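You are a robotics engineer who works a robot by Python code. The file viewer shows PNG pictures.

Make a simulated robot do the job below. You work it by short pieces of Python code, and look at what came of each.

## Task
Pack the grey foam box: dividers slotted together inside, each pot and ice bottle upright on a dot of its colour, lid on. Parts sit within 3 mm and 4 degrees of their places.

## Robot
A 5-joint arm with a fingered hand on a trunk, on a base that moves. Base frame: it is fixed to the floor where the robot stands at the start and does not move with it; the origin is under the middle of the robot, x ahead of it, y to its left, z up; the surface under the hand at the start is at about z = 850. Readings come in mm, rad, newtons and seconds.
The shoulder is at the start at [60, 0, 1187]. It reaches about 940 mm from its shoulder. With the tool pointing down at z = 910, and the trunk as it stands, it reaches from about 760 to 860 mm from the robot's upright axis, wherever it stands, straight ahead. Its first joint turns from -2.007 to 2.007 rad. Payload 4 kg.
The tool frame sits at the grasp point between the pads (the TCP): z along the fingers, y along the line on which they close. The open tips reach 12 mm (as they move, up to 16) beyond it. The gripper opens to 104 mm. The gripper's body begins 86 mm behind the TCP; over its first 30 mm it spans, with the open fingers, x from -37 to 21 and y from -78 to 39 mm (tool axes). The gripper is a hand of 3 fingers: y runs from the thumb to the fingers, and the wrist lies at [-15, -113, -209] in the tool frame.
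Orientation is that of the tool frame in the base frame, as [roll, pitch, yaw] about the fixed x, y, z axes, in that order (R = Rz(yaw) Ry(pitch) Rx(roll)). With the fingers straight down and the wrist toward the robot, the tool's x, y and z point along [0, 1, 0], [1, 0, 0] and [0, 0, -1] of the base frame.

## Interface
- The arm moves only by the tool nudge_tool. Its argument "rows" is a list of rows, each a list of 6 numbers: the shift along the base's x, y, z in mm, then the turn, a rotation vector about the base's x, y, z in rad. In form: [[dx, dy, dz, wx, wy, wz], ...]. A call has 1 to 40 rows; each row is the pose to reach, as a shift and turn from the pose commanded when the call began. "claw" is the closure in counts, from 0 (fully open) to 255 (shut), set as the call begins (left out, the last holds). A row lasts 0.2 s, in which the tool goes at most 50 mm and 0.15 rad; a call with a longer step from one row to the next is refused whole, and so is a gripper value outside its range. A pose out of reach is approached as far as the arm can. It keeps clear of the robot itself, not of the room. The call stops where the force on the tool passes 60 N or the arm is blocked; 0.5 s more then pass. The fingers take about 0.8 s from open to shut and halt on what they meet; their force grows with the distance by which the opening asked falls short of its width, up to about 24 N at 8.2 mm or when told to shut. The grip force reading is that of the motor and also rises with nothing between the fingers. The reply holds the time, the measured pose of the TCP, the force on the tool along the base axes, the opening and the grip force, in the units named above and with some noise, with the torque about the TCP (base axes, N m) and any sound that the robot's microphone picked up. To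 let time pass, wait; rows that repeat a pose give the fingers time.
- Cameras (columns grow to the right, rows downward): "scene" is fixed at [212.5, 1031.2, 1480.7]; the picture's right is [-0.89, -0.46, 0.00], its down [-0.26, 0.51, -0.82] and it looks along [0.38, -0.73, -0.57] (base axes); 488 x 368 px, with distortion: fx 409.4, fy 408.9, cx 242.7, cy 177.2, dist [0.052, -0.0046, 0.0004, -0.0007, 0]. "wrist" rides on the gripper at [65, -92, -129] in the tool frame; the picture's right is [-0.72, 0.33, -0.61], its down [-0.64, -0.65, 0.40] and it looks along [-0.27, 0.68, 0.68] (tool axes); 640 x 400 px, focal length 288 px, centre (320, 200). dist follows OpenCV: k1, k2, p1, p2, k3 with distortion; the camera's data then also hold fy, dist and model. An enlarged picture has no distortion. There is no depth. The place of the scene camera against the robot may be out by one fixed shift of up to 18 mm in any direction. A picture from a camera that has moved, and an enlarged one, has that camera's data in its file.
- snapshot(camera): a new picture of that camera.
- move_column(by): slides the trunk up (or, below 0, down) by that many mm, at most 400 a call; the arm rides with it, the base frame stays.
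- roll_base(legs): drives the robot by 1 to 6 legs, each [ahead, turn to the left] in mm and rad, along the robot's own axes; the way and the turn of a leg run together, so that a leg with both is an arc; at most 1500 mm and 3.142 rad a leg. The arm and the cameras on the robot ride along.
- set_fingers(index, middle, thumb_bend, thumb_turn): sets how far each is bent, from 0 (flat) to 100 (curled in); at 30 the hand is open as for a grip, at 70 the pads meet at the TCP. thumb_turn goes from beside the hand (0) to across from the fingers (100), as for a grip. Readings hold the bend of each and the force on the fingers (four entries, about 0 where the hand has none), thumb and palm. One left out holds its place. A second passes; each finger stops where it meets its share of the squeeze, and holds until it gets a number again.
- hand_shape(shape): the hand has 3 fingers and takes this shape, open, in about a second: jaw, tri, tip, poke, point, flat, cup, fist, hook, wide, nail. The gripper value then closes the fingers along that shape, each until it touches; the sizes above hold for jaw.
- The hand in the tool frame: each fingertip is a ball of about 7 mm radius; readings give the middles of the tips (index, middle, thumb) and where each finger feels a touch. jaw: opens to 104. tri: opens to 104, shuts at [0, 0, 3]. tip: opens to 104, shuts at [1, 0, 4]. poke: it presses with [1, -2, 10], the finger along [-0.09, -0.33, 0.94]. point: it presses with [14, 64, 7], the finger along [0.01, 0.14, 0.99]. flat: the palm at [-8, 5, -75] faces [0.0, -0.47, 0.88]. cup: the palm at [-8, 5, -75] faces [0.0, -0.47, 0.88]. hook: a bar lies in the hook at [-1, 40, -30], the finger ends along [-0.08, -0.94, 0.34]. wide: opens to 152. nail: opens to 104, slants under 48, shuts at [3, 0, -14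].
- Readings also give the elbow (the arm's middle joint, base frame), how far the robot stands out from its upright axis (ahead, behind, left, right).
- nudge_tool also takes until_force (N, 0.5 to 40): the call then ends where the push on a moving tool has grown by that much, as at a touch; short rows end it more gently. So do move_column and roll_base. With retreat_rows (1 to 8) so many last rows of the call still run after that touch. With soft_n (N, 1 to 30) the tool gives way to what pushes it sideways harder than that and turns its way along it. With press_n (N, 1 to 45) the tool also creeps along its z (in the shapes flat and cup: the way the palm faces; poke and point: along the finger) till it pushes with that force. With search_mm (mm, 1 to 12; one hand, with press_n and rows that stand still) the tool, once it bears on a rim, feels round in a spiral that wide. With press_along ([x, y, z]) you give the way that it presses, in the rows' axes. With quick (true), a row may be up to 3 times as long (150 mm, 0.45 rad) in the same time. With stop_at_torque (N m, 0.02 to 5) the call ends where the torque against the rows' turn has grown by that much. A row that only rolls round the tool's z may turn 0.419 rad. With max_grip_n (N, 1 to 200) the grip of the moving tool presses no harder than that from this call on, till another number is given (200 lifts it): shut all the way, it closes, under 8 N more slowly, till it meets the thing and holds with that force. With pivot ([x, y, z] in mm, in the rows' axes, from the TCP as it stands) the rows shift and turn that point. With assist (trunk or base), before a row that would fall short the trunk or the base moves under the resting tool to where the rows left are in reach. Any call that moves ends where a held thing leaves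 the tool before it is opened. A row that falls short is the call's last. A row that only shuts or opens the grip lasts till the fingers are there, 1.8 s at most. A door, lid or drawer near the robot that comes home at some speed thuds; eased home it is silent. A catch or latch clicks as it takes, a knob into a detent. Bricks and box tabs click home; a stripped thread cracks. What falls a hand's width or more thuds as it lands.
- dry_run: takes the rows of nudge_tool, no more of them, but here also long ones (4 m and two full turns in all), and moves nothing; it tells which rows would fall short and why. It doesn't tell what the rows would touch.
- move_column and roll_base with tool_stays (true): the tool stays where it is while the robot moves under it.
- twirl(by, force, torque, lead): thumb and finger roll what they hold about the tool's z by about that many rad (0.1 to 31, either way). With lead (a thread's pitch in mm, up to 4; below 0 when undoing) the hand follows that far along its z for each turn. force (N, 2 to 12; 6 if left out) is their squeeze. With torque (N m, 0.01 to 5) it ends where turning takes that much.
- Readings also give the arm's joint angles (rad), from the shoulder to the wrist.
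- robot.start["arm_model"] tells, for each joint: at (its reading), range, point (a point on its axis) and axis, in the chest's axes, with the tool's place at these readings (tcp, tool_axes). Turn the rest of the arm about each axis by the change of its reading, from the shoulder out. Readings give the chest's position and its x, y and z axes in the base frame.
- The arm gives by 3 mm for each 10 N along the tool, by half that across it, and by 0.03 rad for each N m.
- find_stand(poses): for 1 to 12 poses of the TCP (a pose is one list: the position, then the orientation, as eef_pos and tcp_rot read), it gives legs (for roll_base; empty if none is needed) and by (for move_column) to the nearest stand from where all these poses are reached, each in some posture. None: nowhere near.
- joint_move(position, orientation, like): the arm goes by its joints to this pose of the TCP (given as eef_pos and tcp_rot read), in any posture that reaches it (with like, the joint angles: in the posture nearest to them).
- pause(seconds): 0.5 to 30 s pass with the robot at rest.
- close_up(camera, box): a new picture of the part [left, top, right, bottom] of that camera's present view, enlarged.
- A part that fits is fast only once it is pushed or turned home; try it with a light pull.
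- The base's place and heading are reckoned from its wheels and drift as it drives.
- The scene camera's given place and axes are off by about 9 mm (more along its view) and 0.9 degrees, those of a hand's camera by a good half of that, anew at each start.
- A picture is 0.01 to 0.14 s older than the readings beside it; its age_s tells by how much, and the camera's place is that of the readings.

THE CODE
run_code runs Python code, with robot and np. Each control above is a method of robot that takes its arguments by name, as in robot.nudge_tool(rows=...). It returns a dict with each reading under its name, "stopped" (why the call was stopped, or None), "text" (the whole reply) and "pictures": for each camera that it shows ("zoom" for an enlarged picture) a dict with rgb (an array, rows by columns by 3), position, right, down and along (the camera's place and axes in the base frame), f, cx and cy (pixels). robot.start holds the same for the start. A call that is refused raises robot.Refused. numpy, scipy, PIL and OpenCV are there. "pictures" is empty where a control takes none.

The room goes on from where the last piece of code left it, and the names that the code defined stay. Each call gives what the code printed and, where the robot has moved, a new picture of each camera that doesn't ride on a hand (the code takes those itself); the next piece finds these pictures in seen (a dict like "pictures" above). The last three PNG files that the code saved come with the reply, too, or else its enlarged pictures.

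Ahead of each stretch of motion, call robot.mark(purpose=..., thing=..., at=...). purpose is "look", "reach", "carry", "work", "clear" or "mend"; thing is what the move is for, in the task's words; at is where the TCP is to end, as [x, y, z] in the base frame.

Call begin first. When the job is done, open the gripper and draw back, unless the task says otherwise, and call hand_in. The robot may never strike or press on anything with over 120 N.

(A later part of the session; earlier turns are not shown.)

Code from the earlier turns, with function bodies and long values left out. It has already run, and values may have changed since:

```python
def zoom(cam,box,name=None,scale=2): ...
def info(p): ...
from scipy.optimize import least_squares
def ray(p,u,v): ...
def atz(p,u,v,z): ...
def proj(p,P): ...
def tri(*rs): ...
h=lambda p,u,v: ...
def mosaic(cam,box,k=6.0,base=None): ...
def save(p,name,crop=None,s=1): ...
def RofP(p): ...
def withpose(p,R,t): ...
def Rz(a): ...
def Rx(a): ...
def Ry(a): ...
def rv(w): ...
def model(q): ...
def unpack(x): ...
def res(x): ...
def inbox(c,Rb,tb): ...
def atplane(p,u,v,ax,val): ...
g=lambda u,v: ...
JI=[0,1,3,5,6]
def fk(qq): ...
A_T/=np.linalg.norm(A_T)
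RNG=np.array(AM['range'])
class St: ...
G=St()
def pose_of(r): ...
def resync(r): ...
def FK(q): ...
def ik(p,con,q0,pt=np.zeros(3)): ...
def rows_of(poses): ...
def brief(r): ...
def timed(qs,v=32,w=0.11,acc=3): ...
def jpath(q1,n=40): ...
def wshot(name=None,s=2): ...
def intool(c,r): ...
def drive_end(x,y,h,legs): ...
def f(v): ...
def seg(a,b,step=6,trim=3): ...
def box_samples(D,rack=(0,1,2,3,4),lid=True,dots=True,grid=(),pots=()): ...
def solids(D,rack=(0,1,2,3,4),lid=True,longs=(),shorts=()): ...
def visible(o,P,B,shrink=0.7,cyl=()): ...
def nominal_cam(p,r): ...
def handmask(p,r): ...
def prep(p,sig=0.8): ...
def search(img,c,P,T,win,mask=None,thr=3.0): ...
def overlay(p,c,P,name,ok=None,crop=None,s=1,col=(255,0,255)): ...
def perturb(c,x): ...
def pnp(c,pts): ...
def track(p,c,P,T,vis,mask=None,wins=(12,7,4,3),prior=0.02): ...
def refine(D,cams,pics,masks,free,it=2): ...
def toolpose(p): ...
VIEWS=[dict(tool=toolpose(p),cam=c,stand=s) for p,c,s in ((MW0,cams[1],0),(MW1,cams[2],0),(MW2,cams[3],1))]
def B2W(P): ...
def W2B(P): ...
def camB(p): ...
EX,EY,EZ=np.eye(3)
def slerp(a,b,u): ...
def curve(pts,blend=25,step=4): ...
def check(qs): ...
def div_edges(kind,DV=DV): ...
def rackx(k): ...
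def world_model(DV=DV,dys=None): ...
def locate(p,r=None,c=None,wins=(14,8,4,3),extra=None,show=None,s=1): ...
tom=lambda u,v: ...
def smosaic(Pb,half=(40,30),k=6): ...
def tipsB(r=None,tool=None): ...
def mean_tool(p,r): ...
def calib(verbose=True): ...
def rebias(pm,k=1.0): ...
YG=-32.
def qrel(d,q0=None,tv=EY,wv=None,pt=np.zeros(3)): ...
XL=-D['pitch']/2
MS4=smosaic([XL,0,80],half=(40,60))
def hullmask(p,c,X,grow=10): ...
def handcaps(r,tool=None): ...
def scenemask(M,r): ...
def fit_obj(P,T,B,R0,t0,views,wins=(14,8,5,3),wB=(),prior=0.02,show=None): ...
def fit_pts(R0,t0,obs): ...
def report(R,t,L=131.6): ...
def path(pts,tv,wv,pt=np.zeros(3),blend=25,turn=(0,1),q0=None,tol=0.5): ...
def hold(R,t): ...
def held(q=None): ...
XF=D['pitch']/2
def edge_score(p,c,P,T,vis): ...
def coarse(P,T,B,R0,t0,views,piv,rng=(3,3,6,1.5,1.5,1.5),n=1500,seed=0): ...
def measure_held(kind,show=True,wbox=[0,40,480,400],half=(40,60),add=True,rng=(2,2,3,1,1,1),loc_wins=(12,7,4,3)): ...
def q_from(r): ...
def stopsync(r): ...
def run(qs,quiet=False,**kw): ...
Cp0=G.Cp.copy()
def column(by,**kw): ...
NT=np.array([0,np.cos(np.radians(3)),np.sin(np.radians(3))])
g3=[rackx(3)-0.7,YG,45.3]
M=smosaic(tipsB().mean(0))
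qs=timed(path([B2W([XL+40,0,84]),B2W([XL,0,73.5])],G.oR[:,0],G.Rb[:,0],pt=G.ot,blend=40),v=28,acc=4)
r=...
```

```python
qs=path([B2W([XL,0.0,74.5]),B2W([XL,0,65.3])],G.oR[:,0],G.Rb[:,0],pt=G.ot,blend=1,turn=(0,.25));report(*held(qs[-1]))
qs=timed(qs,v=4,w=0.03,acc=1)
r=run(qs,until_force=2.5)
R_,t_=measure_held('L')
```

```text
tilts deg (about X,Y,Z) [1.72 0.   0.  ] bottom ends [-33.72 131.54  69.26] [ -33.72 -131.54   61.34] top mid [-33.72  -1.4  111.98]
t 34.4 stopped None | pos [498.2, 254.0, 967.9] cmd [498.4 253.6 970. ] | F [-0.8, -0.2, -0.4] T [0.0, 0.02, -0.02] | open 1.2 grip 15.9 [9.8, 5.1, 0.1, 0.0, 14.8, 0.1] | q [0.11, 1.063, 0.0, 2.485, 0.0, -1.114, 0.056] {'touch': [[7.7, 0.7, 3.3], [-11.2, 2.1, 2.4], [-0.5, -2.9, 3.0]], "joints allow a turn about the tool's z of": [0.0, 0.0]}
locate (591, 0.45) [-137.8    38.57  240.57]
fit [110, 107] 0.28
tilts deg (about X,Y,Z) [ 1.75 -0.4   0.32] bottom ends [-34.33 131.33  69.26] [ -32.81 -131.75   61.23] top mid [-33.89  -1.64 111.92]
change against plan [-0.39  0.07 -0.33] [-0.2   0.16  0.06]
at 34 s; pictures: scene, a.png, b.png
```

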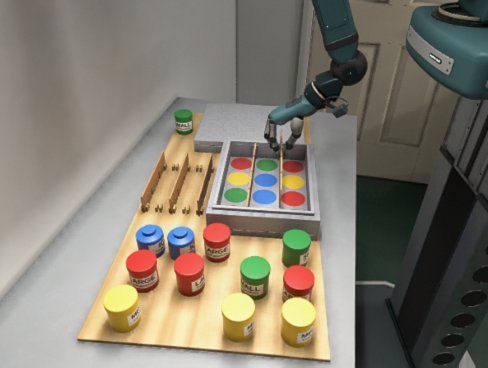

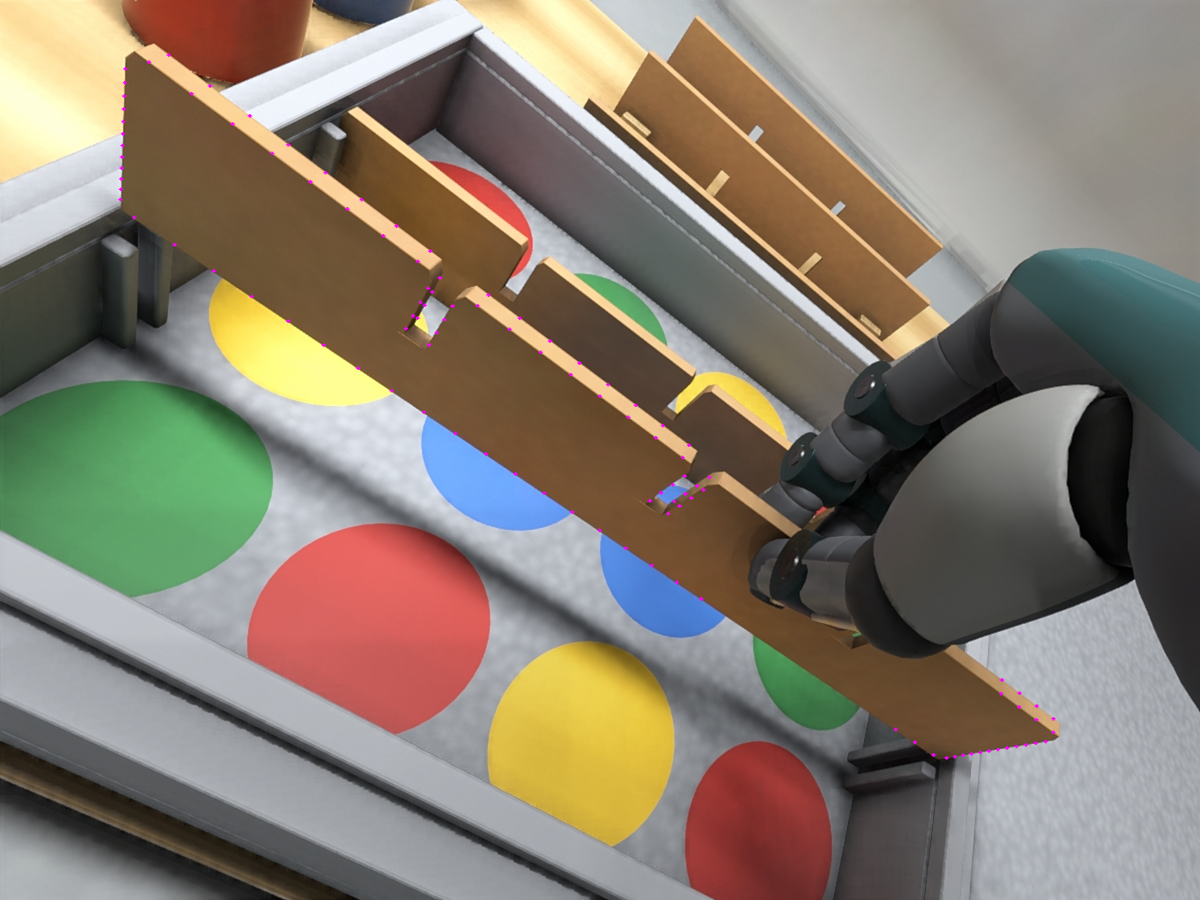

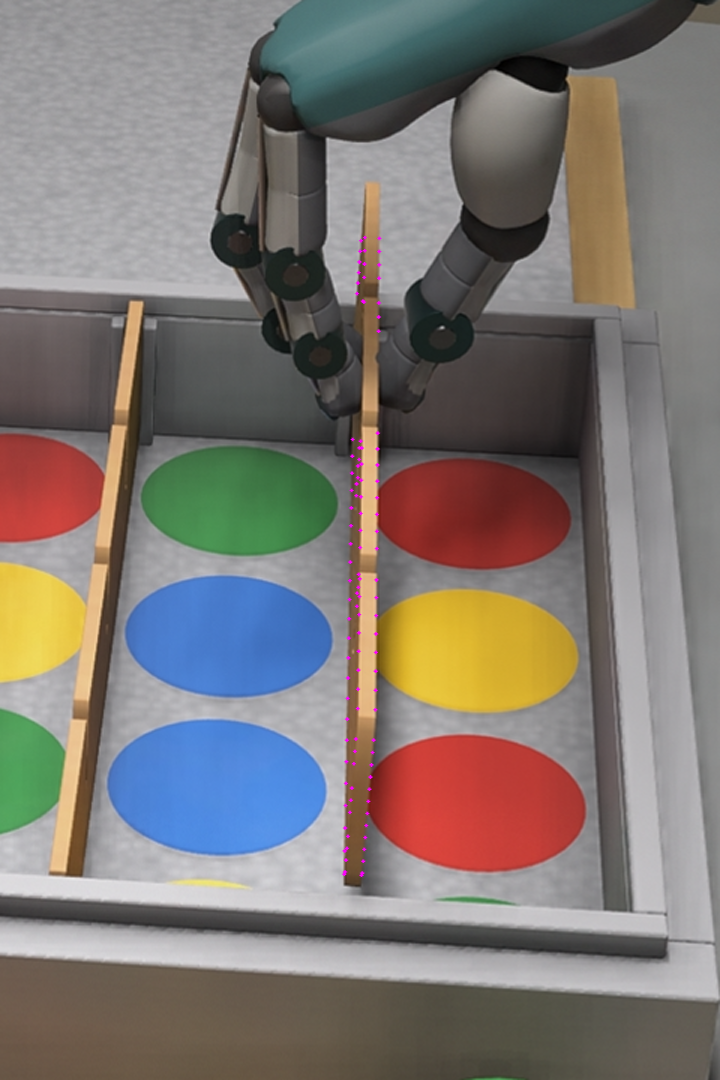

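```python
qs=path([B2W([XL,0.2,64]),B2W([XL,0.2,49])],G.oR[:,0],G.Rb[:,0],pt=G.ot,blend=.7,turn=(0,.1));report(*held(qs[-1]))
qs=timed(qs,v=3,w=0.03,acc=2)
r=run(qs,until_force=2.5)
R_,t_=measure_held('L')
```

```text
tilts deg (about X,Y,Z) [2.02 0.   0.  ] bottom ends [-33.72 131.72  53.64] [ -33.72 -131.32   44.36] top mid [-33.72  -1.45  95.67]
t 36.1 stopped None | pos [497.5, 253.6, 952.0] cmd [498.3 253.8 953.5] | F [-0.6, -0.2, 1.0] T [0.02, 0.06, -0.02] | open 0.5 grip 15.7 [10.3, 4.9, 0.0, 0.1, 15.3, 0.0] | q [0.11, 1.117, 0.0, 2.449, 0.0, -1.121, 0.066] {'touch': [[7.9, 0.9, 2.9], [-9.8, 2.9, 3.1], [1.2, -3.3, 3.0]], "joints allow a turn about the tool's z of": [0.0, 0.0]}
locate (535, 0.32) [-137.22   36.91  226.12]
fit [101, 100] 0.33
tilts deg (about X,Y,Z) [4.33 1.03 1.14] bottom ends [-38.48 132.47  60.  ] [ -33.42 -129.93   40.09] top mid [-35.08  -2.25  96.6 ]
change against plan [ 1.2   2.3  -0.99] [ 0.98 -2.24 -1.13]
at 36 s; pictures: scene, a.png, b.png
```

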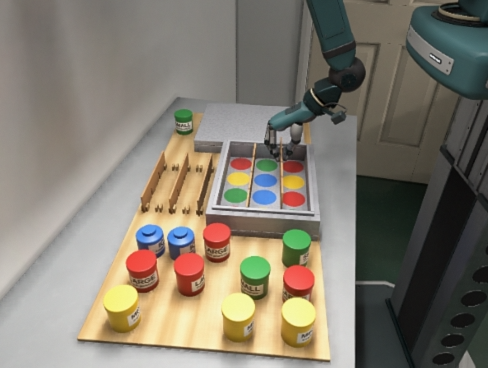

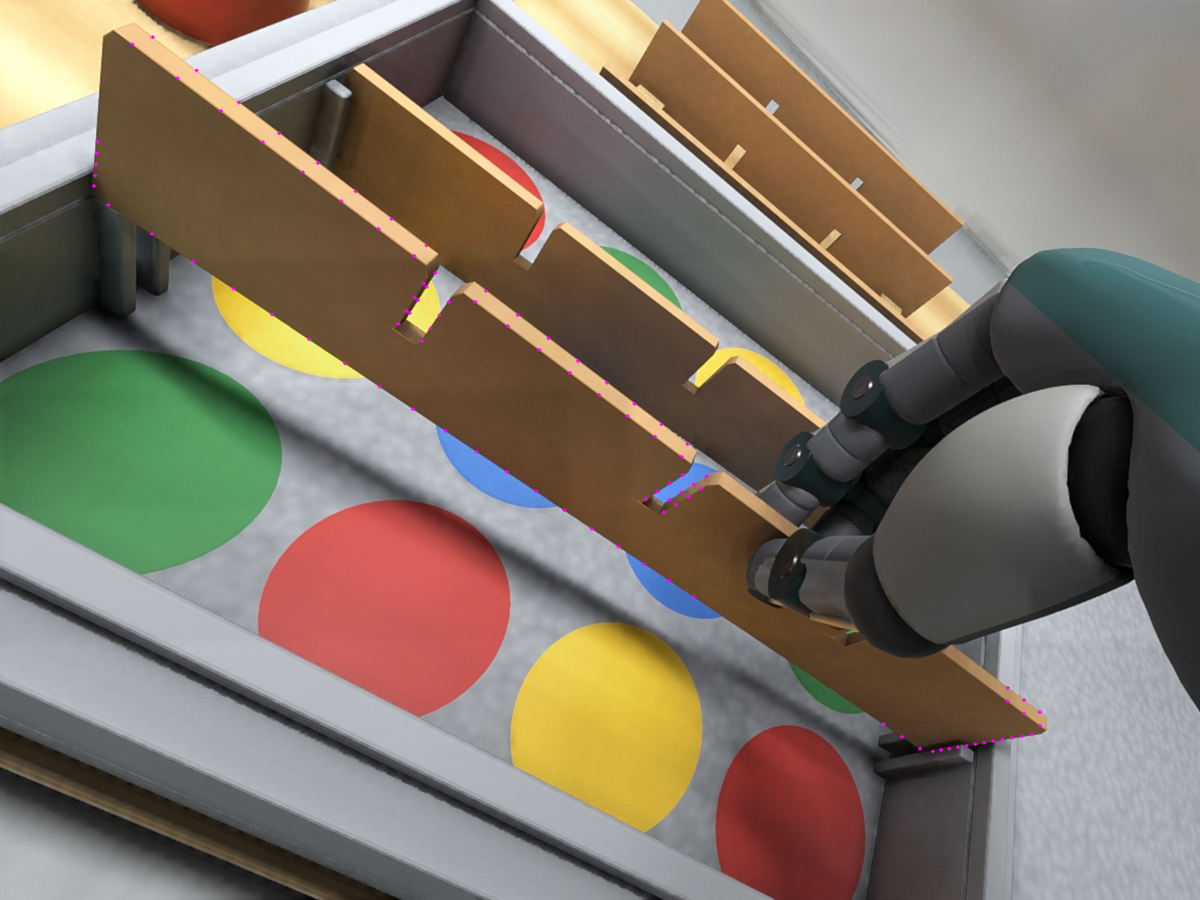

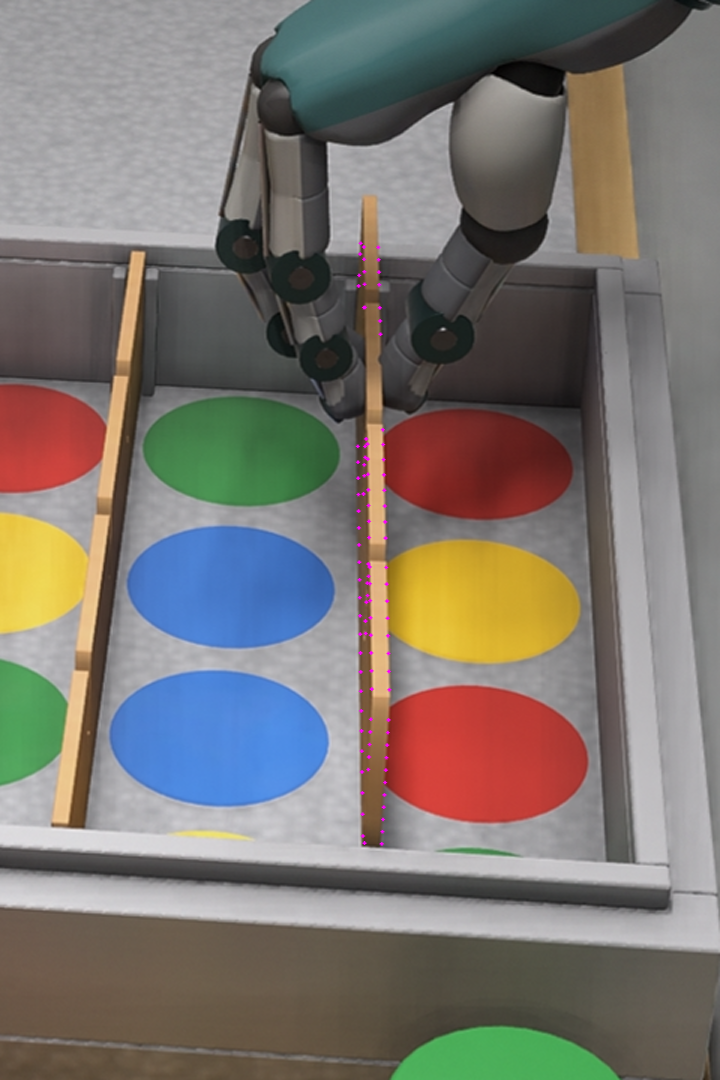

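```python
robot.mark(purpose='mend',thing='second long divider',at=list(map(float,G.p+[1,0,2])))
p0=W2B(G.p);R0=G.R
q1=qrel([0.3,-0.2,2.5]);q2=qrel([1.8,-0.4,2.5])
r=run([q1,q2,q2])
R_,t_=measure_held('L')
```

```text
t 36.9 stopped None | pos [499.7, 252.6, 953.0] cmd [500.1 254.1 956. ] | F [0.2, -0.2, 0.0] T [0.0, 0.03, -0.04] | open 0.5 grip 16.0 [10.3, 4.7, 0.1, 0.1, 15.4, 0.1] | q [0.112, 1.108, 0.0, 2.447, 0.0, -1.11, 0.066] {'touch': [[7.9, 1.6, 2.6], [-9.8, 2.2, 2.4], [0.9, -2.9, 3.6]], "joints allow a turn about the tool's z of": [0.0, 0.0]}
locate (540, 0.33) [-135.1    36.49  227.37]
fit [104, 131] 0.31
tilts deg (about X,Y,Z) [3.81 2.16 0.27] bottom ends [-34.84 131.95  60.07] [ -33.93 -130.66   42.54] top mid [-32.62  -2.46  97.87]
change against plan [ 1.09 -0.6   0.84] [-0.26 -0.28  1.18]
at 37 s; pictures: scene, a.png, b.png
```

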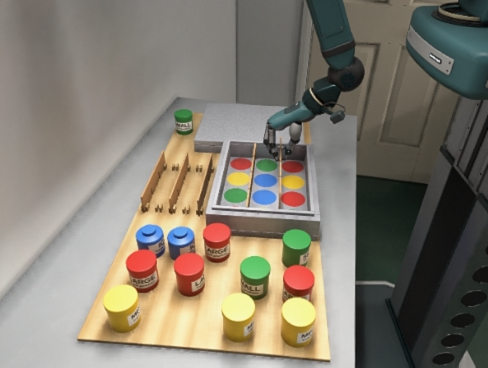

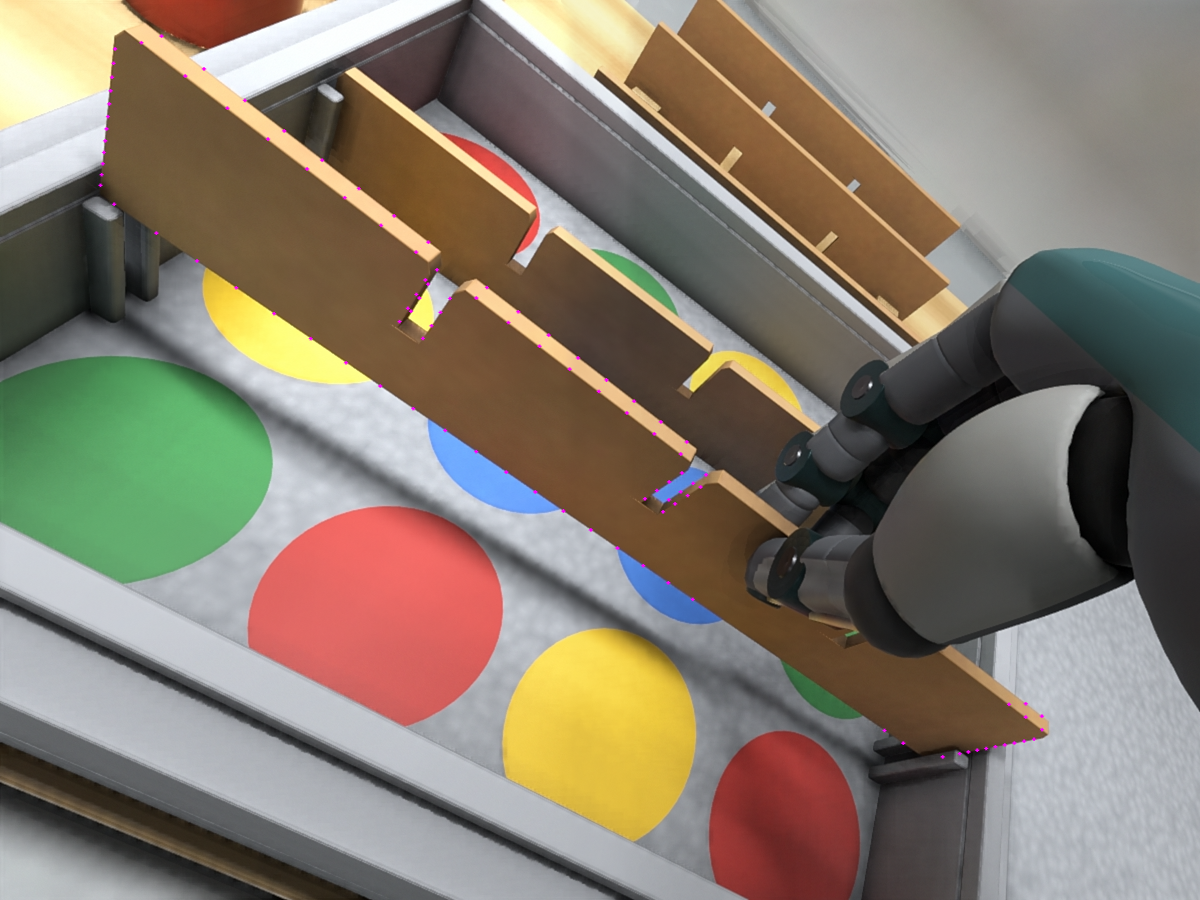

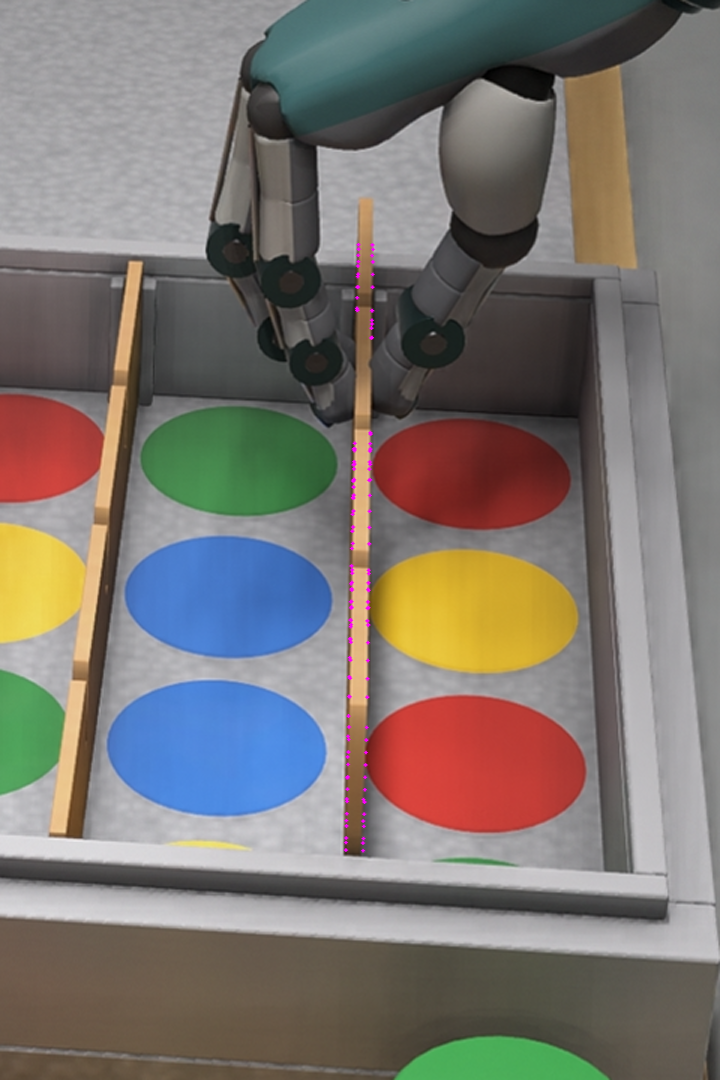

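```python
pin=np.array([0,0,3.])
wv=G.Rb@Ry(np.radians(-1.4))@G.Rb.T@G.R[:,1]
q1=qrel([0,-0.2,0],wv=wv,pt=pin);report(*held(q1))
qs=[q1,q1]+[qrel([0,0,-z],q0=q1) for z in (2,4,6)]
r=run(qs)
R_,t_=measure_held('L')
```

```text
tilts deg (about X,Y,Z) [3.77 0.76 0.31] bottom ends [-34.06 131.73  59.88] [ -32.74 -130.9    42.57] top mid [-32.77  -2.65  97.82]
t 38.2 stopped None | pos [499.8, 252.0, 948.1] cmd [500.2 253.9 950. ] | F [0.2, -0.2, -0.2] T [0.01, -0.01, 0.02] | open 0.4 grip 16.0 [10.0, 4.9, 0.0, 0.0, 15.1, 0.0] | q [0.112, 1.141, 0.0, 2.44, 0.0, -1.162, 0.061] {'touch': [[7.5, 0.7, 3.3], [-9.6, 2.0, 3.4], [1.2, -3.6, 3.0]], "joints allow a turn about the tool's z of": [0.0, 0.0]}
locate (521, 0.33) [-139.45   37.19  219.88]
fit [97, 98] 0.42
tilts deg (about X,Y,Z) [ 2.19  0.27 -0.17] bottom ends [-32.62 131.4   50.51] [ -33.42 -131.61   40.46] top mid [-32.8   -1.89  92.15]
change against plan [-0.59 -1.58  0.34] [-0.49  0.43 -0.22]
at 38 s; pictures: scene, a.png, b.png
```

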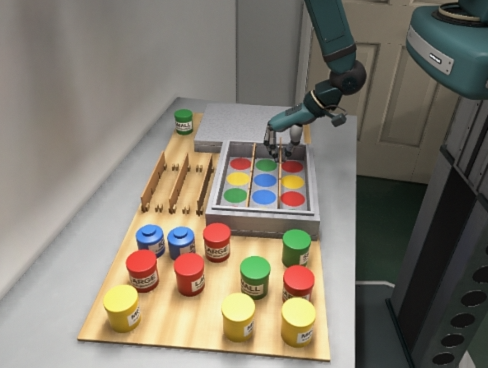

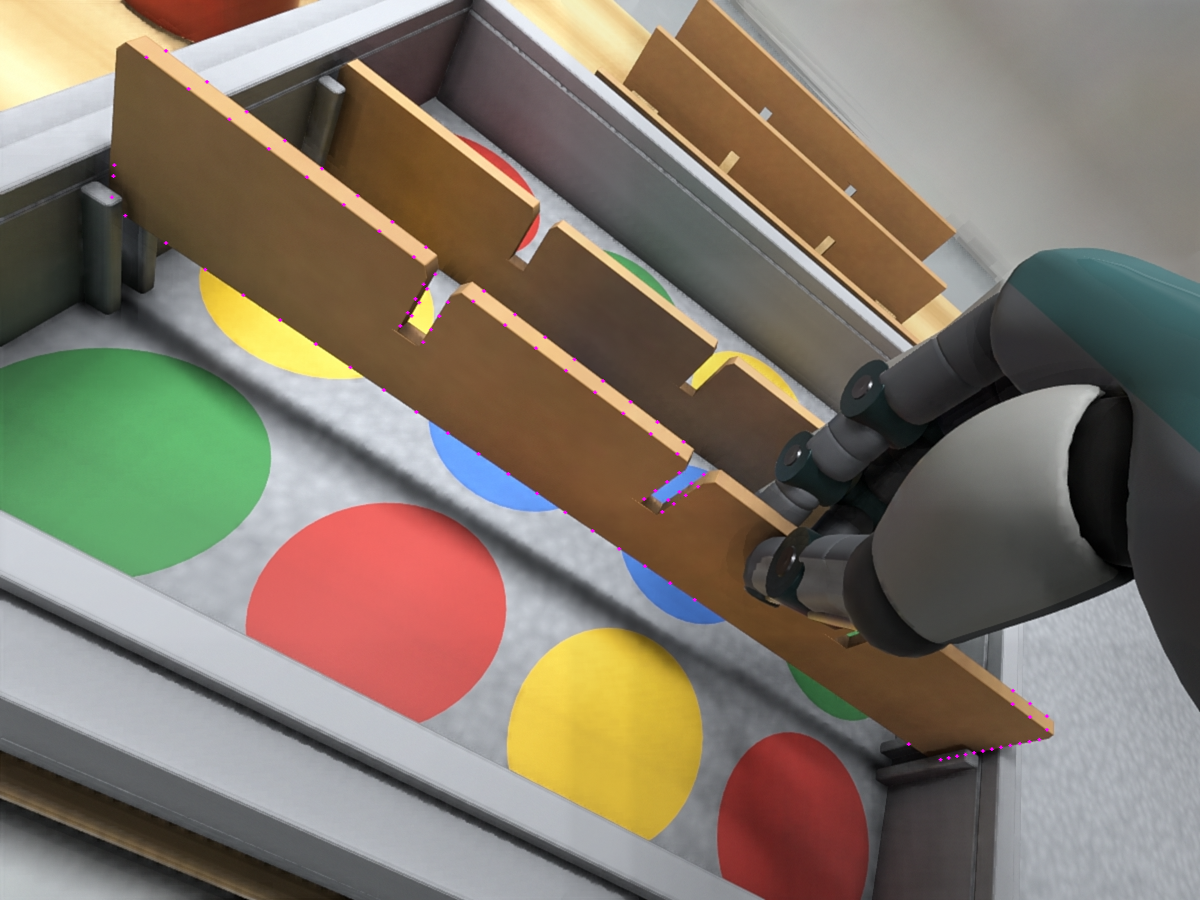

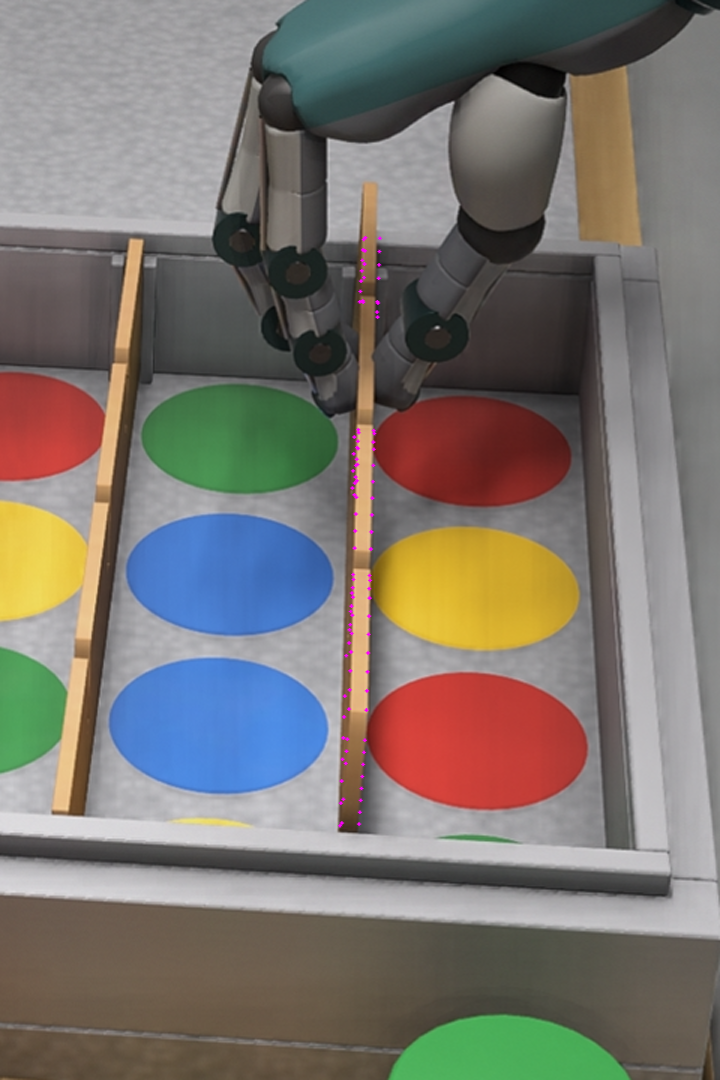

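```python
robot.mark(purpose='carry',thing='second long divider',at=list(map(float,G.p-[0,0,27])))
wv=G.Rb@Rz(np.radians(1.2))@G.Rb.T@G.R[:,1]
qs=timed(path([G.p+G.R@pin+G.Rb@[-0.7,0.7,-27.0]],EY,wv,pt=pin,turn=(0,.8)),v=5,acc=2)
r=run(qs,until_force=7)
R_,t_=measure_held('L',show=False,add=False);save(G.Mw,'a.png')
```

```text
t 39.9 stopped None | pos [499.3, 253.3, 922.3] cmd [499.2 254.3 923. ] | F [0.7, -0.4, 3.1] T [-0.02, -0.02, 0.02] | open 0.4 grip 16.2 [10.3, 5.1, 0.0, 0.1, 15.3, 0.1] | q [0.108, 1.234, 0.0, 2.374, 0.0, -1.19, 0.042] {'touch': [[7.8, 1.0, 3.8], [-9.1, 2.3, 3.8], [0.6, -2.9, 2.4]], "joints allow a turn about the tool's z of": [0.0, 0.0]}
locate (367, 0.36) [-141.27   37.5   192.51]
fit [81, 110] 0.27
tilts deg (about X,Y,Z) [0.21 2.69 0.35] bottom ends [-36.23 130.74  17.84] [ -34.62 -132.46   16.83] top mid [-33.24  -1.03  63.98]
change against plan [ 2.28 -1.34  0.54] [-0.93 -1.04  0.72]
at 40 s; pictures: scene, a.png
```

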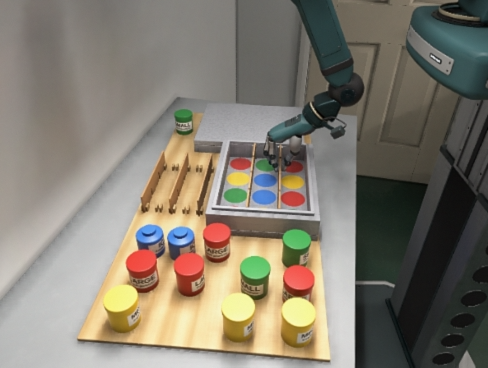

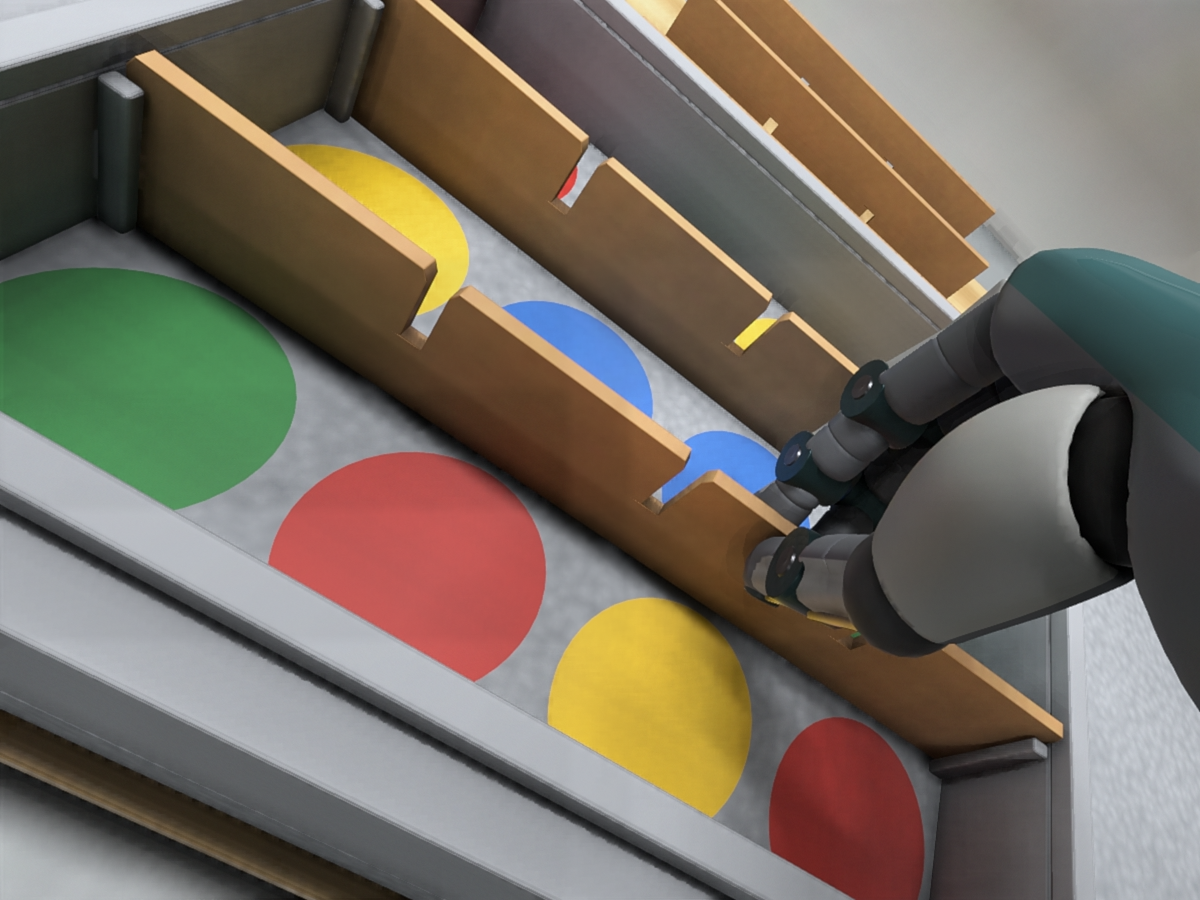

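```python
robot.mark(purpose='clear',thing='second long divider',at=list(map(float,G.p+[0,0,50])))
r=run([G.q]*2,claw=225)
G.longs=[XF,XL];G.ocam=None
def path6(pts,Rend,pt=np.zeros(3),blend=25,turn=(0,1),q0=None,tol=0.5):
    """like path, but the wrist's pitch sum and roll go over to those of the end posture qe=Rend"""
    q=(G.q if q0 is None else q0).copy();p0,R0=FK(q);pt=np.array(pt,float)
    C=curve([p0+R0@pt]+list(pts),blend);s=np.r_[0,np.cumsum(np.linalg.norm(np.diff(C,axis=0),axis=1))];s/=max(s[-1],1e-9)
    key=lambda q:np.array([q[1]+q[3]+q[5],q[6]]);k0,k1=key(q),key(Rend);qs=[q];worst=0
    for P_,u in zip(C[1:],s[1:]):
        k=np.clip((u-turn[0])/(turn[1]-turn[0]),0,1);k=k*k*(3-2*k);kk=k0+(k1-k0)*k
        q,e=ikk(P_,kk,q,pt);worst=max(worst,e);qs.append(q)
    if worst>tol or e>0.3: raise RuntimeError('ik error %.1f, end %.1f'%(worst,e))
    return qs
def ikk(P_,kk,q0,pt=np.zeros(3)):
    def f(x):
        q=np.zeros(7);q[JI]=x;p,R=FK(q);return np.r_[p+R@pt-P_,300*(np.array([q[1]+q[3]+q[5],q[6]])-kk)]
    s=least_squares(f,np.clip(q0[JI],RNG[JI,0]+1e-4,RNG[JI,1]-1e-4),bounds=(RNG[JI,0],RNG[JI,1]));q=np.zeros(7);q[JI]=s.x;return q,np.linalg.norm(s.fun)
OUT=np.cross(A_T,EX);OUT*=np.sign(OUT[1]);print(OUT)
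def npinch(psi): return np.cos(psi)*OUT-np.sin(psi)*EX
PT=np.array([12,-6,0.])
q0=G.q.copy();q0[6]=-1.2;q0[5]+=0.6
qe,e,ea=ik(B2W([rackx(0),0,112]),[(A_T,-EZ),(npinch(np.radians(68)),G.Rb[:,0])],q0,PT);print(qe,e,ea)
p0=W2B(G.p+G.R@PT)
robot.mark(purpose='reach',thing='first short divider',at=list(map(float,B2W([rackx(0),0,42]))))
qs=timed(path6([B2W(p0+[0,0,52]),B2W([rackx(0),0,112])],qe,pt=PT,blend=30,turn=(.12,1)),v=26,w=0.14,acc=3)
if check(qs): r=run(qs)
r=robot.set_fingers(index=74,middle=74,thumb_bend=58,thumb_turn=70);G.r=r
print(r['text'])
wshot('a.png');M=smosaic(tipsB().mean(0)+[0,0,25]);overlay(M,M,tipsB(),'b.png',s=2.5)
```

```text
t 41.1 stopped None | pos [500.3, 253.7, 919.8] cmd [499.2 254.3 923. ] | F [0.1, -0.8, 0.7] T [0.03, 0.0, 0.03] | open 11.2 grip 0.1 [0.0, 0.0, 0.0, 0.1, 0.0, 0.1] | q [0.108, 1.237, 0.0, 2.372, 0.0, -1.192, 0.042] {'mean force': [0.18, 0.24, 1.47], "joints allow a turn about the tool's z of": [0.0, 0.0]}
[ 0.   0.8 -0.6]
[-0.04  1.17  0.    1.36  0.    0.61 -1.05] 0.00020354607716433607 0.0013990597236627131
15 rows: every row is in reach
t 44.5 stopped None | pos [665.0, 355.5, 968.8] cmd [665.1 357.4 969.9] | F [0.7, 0.7, -0.3] T [0.0, -0.03, 0.0] | open 11.8 grip 0.1 [0.1, 0.0, 0.0, 0.0, 0.1, 0.1] | q [-0.031, 1.178, 0.0, 1.353, 0.0, 0.609, -1.056] {"joints allow a turn about the tool's z of": [0.0, 0.0]}
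time: 45.8
eef_pos: [664.7, 355.4, 968.7]
tcp_rot: [-2.497, 0.002, 3.141]
force: [-0.8, -0.2, 0.1]
mean force: [0.04, 0.0, -0.12]
torque: [-0.02, 0.03, 0.0]
opening: 13.8
gripper_force: 0.0
shape: fingers
bend: [74.0, 74.0, 58.0, 91.0]
finger forces: [0.1, 0.1, 0.0, 0.1, 0.0, 0.0]
fingertips: [[4.9, -1.4, -2.4], [-11.0, -1.6, -3.4], [19.5, -27.1, 3.2]]
joint angles: [-0.031, 1.178, 0.0, 1.356, 0.0, 0.606, -1.054]
elbow: [478.6, 275.4, 1469.5]
trunk travel left (down, up): [-890.0, 100.0]
robot x, y, heading: [138.8, 87.5, 0.48]
stands out: [668.0, 286.0, 326.0, 326.0]
chest position: [138.7, 86.6, 1377.0]
chest axes: [[0.885, 0.4655, -0.0001], [-0.4655, 0.885, -0.0001], [0.0, 0.0001, 1.0]]
at 46 s; pictures: scene, a.png, b.png
```

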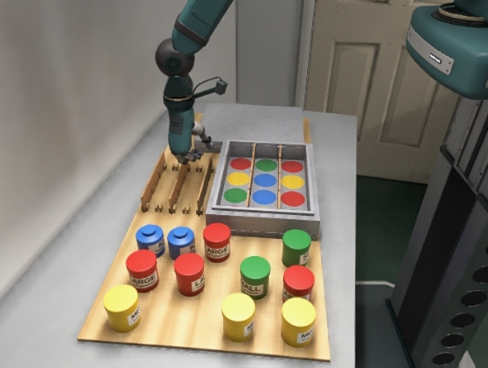

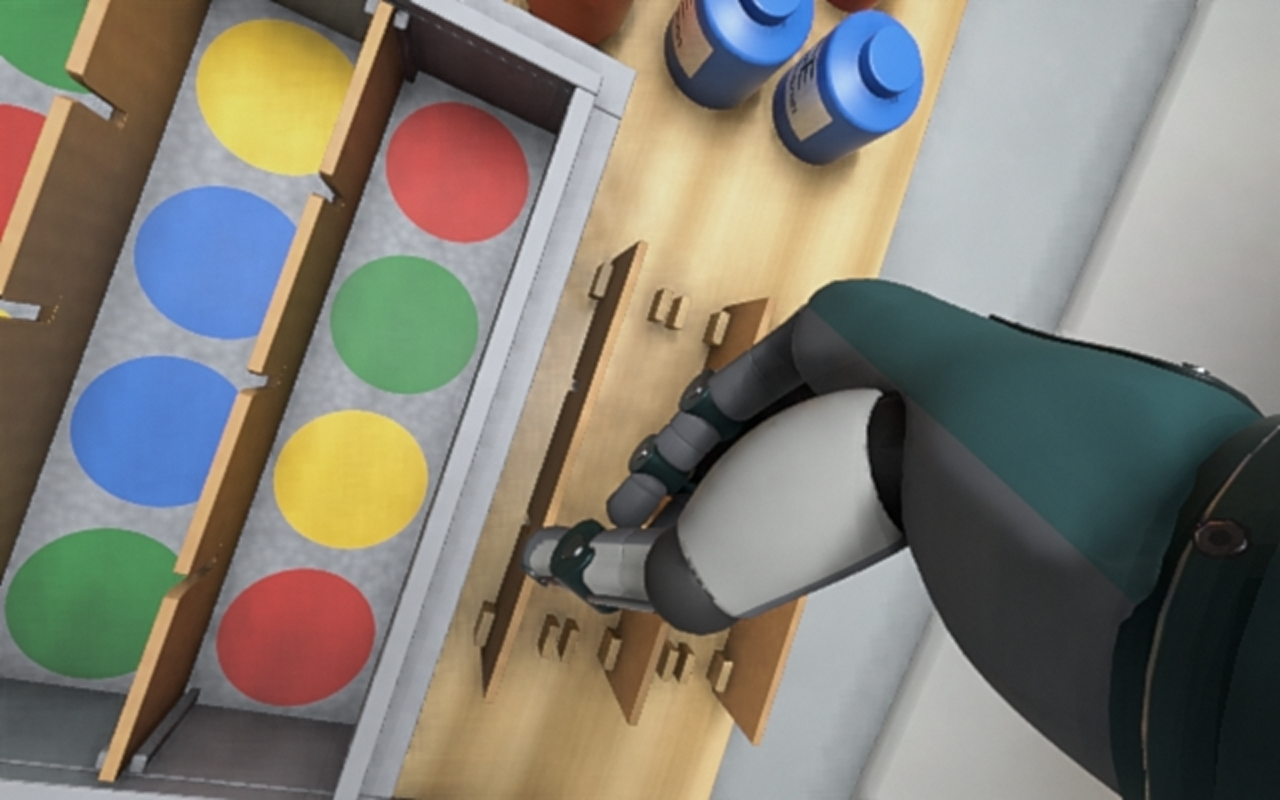

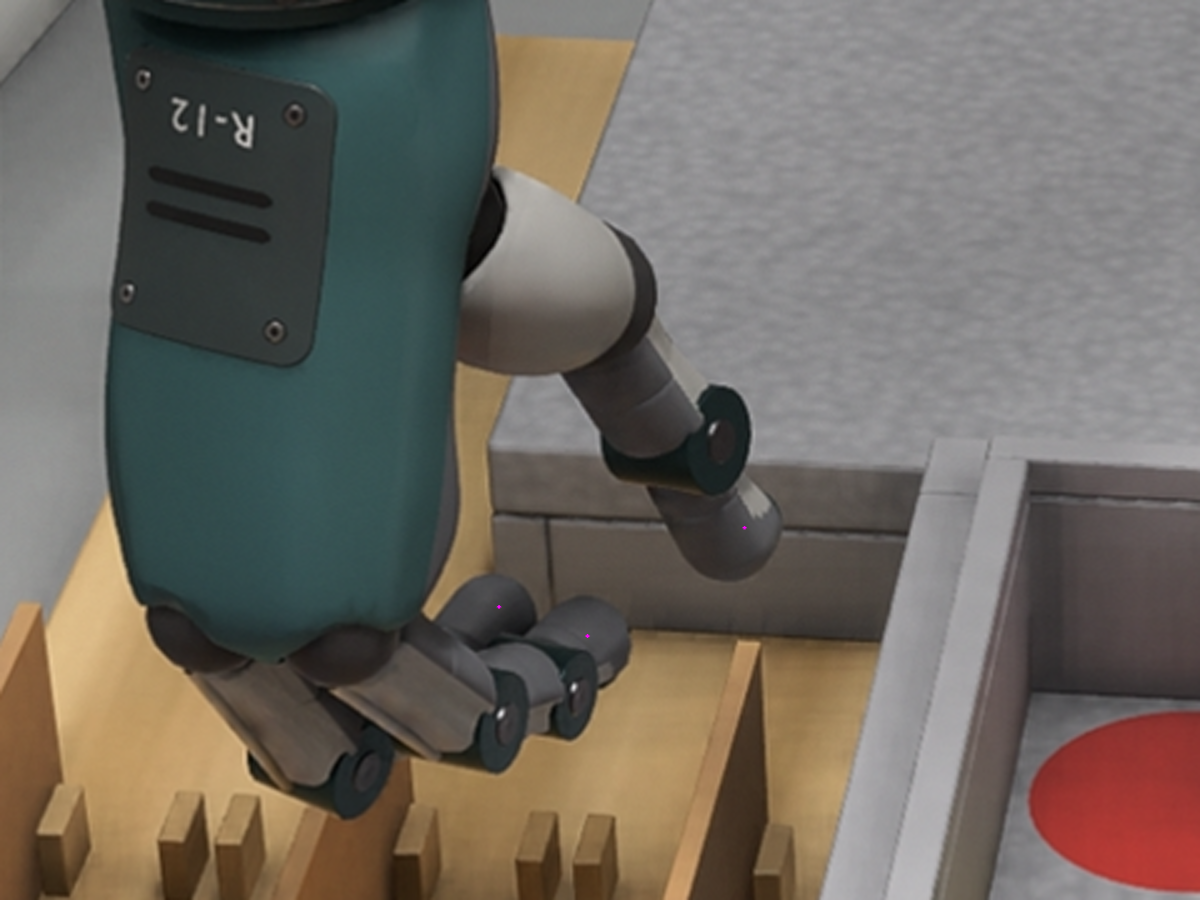

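```python
MW5=mosaic('wrist',[0,0,500,400],k=2.5);c5=locate(MW5,show='b.png');VIEWS.append(dict(tool=mean_tool(MW5,G.r),cam=c5,stand=1));calib()
MT2=mosaic('wrist',[250,215,390,325],k=6);save(MT2,'a.png',s=1.5);MS5=M
```

```text
locate (420, 0.25) [ 92.71  27.04 276.92]
tip [-0.37  1.16]
tip [-0.21 -0.19]
tip [0.02 0.1 ]
scene [ 0.23 -0.49  0.85]
scene [ 2.03  0.55 -0.04]
scene [ 0.1  -0.35  0.58]
1 [ 1.23 -0.07  0.71] [ 0.47  2.06 -0.56]
1 [-0.34 -0.28 -1.18] [ 0.5  -2.05  1.19]
1 [-0.21  0.41  0.69] [-0.47 -0.16 -0.35]
1 [0.38 0.15 0.18] [-1.19  0.5  -1.72]
1 [-0.4   0.3  -0.25] [0.54 1.56 0.07]
1 [0.21 0.46 0.2 ] [-0.25  1.01 -0.33]
1 [0.26 0.71 0.03] [-0.5  -0.22 -0.01]
1 [ 0.46  0.48 -0.61] [-1.89  1.89  0.53]
1 [ 0.39 -0.73 -0.41] [-0.04 -0.29  1.84]
1 [ 0.31 -0.48  0.05] [0.74 0.42 2.4 ]
1 [-0.64 -0.08  0.16] [ 2.08 -1.77 -0.94]
1 [-0.12 -0.72 -0.24] [ 2.03 -0.3  -2.01]
mount [ 0.33 -0.09 -0.22] [  7.17  -7.78 -10.07] scale 1.0054 z 861.22 stands [[516.82 298.17]
 [516.54 298.01]] [22.05 22.03]
at 46 s; pictures: b.png, a.png
```

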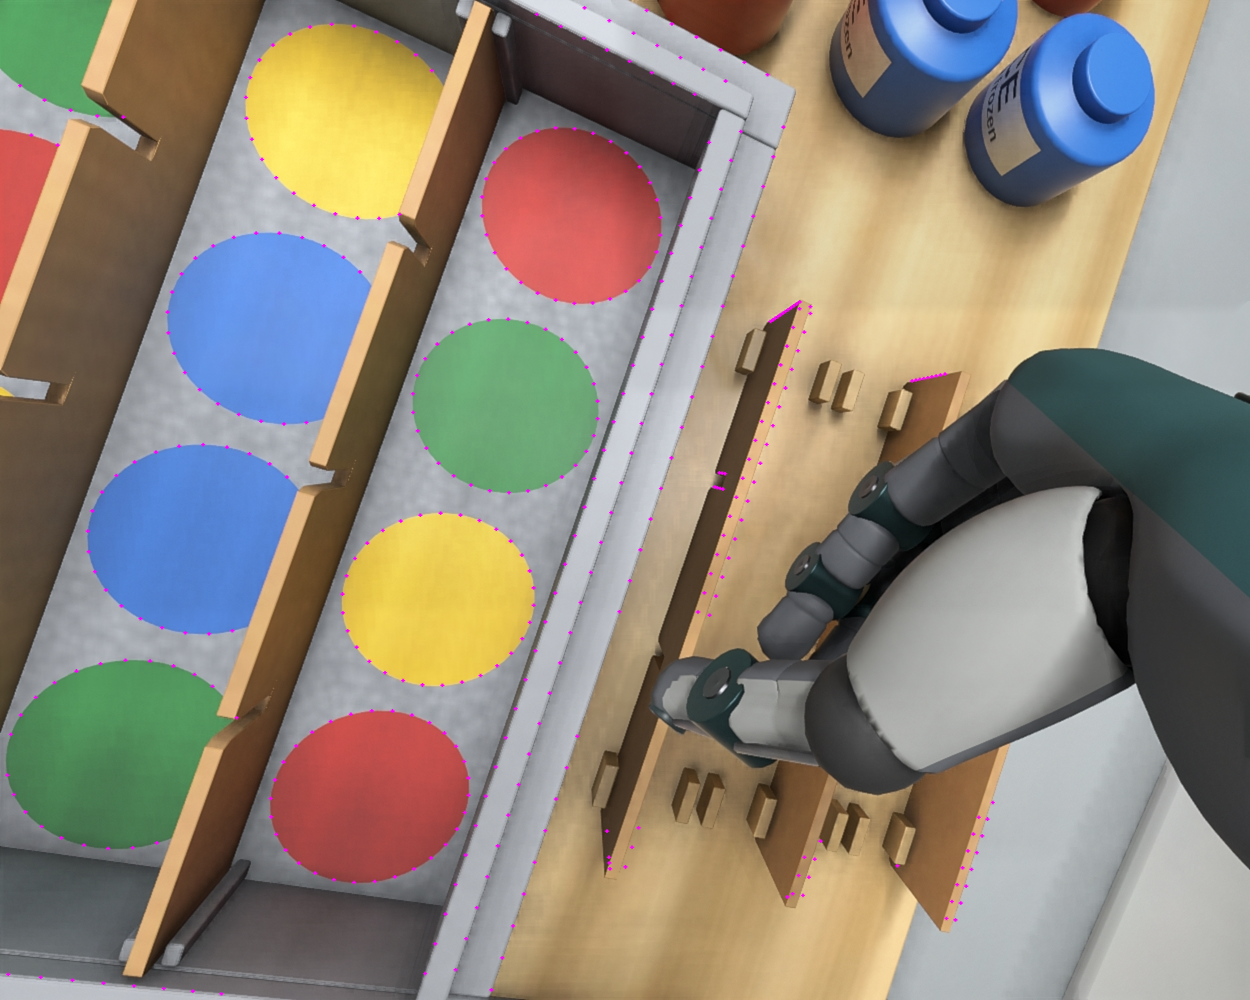

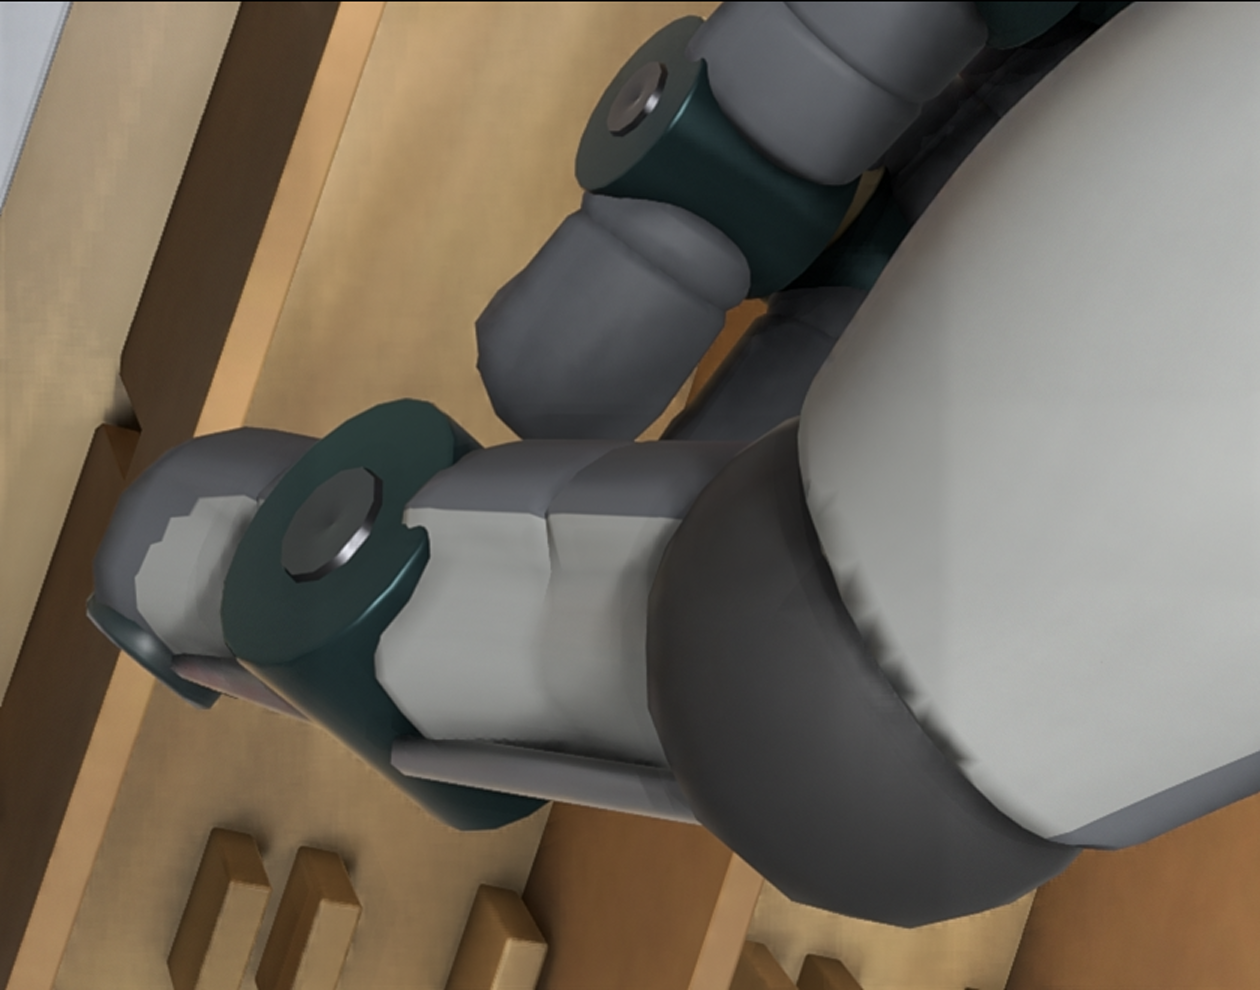

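```python
cT=withpose(MT2,RofP(c5),c5['position']);pm,Rm=VIEWS[-1]['tool']
def toT(Pb): return Rm.T@(B2W(Pb)-pm)
J={}
for n,a,b in [('tip',(228,555),(730,528)),('IPface',(335,528),(722,441)),('IP',(435,615),(672,432)),('MCP',(880,680),(603,300)),('itip',(575,345),(585,638)),('iDIPface',(637,100),(575,695))]:
    X,e=tri(ray(cT,a[0]/1.5,a[1]/1.5),ray(MS5,b[0]/2.5,b[1]/2.5));J[n]=toT(X);print(n,J[n],np.round(e,2))
d=J['tip']-J['IP'];print(d/np.linalg.norm(d),np.linalg.norm(d));d=J['IP']-J['MCP'];print(d/np.linalg.norm(d),np.linalg.norm(d));d=J['IPface']-J['IP'];print(d/np.linalg.norm(d),np.linalg.norm(d))
# side view of the jaw pinch from the first divider
pm4,Rm4=VIEWS[4]['tool'];c=withpose(MS4,Rm4.T@G.Rb@RofP(MS4),Rm4.T@(B2W(MS4['position'])-pm4))
for n,(u,v),x in [('th tip',(372,460),0),('th IP',(418,393),8.5),('th MCP',(477,230),0),('i DIP',(252,440),13),('i PIP',(197,342),14),('m PIP',(132,305),-3)]: print(n,atplane(c,u/2,v/2,0,x))
```

```text
tip [ 18.94 -26.98   2.74] [0.82 0.82]
IPface [ 22.54 -33.37 -18.59] [0.34 0.34]
IP [ 13.78 -32.97 -17.3 ] [0.84 0.84]
MCP [  9.06 -40.18 -48.84] [1.26 1.26]
itip [ 5.63 -1.71 -2.05] [0.51 0.51]
iDIPface [ 13.57  10.23 -11.93] [0.52 0.52]
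[0.24 0.28 0.93] 21.537843720944036
[0.14 0.22 0.96] 32.698571889230806
[ 0.99 -0.05 -0.15] 8.862169039472167
th tip [ 0.   -7.94  2.49]
th IP [  8.5  -17.63 -17.61]
th MCP [  0.   -29.45 -48.22]
i DIP [ 13.    14.5  -10.47]
i PIP [ 14.    23.95 -33.1 ]
m PIP [ -3.    37.6  -31.83]
at 46 s; pictures: none, as the robot has not moved
```

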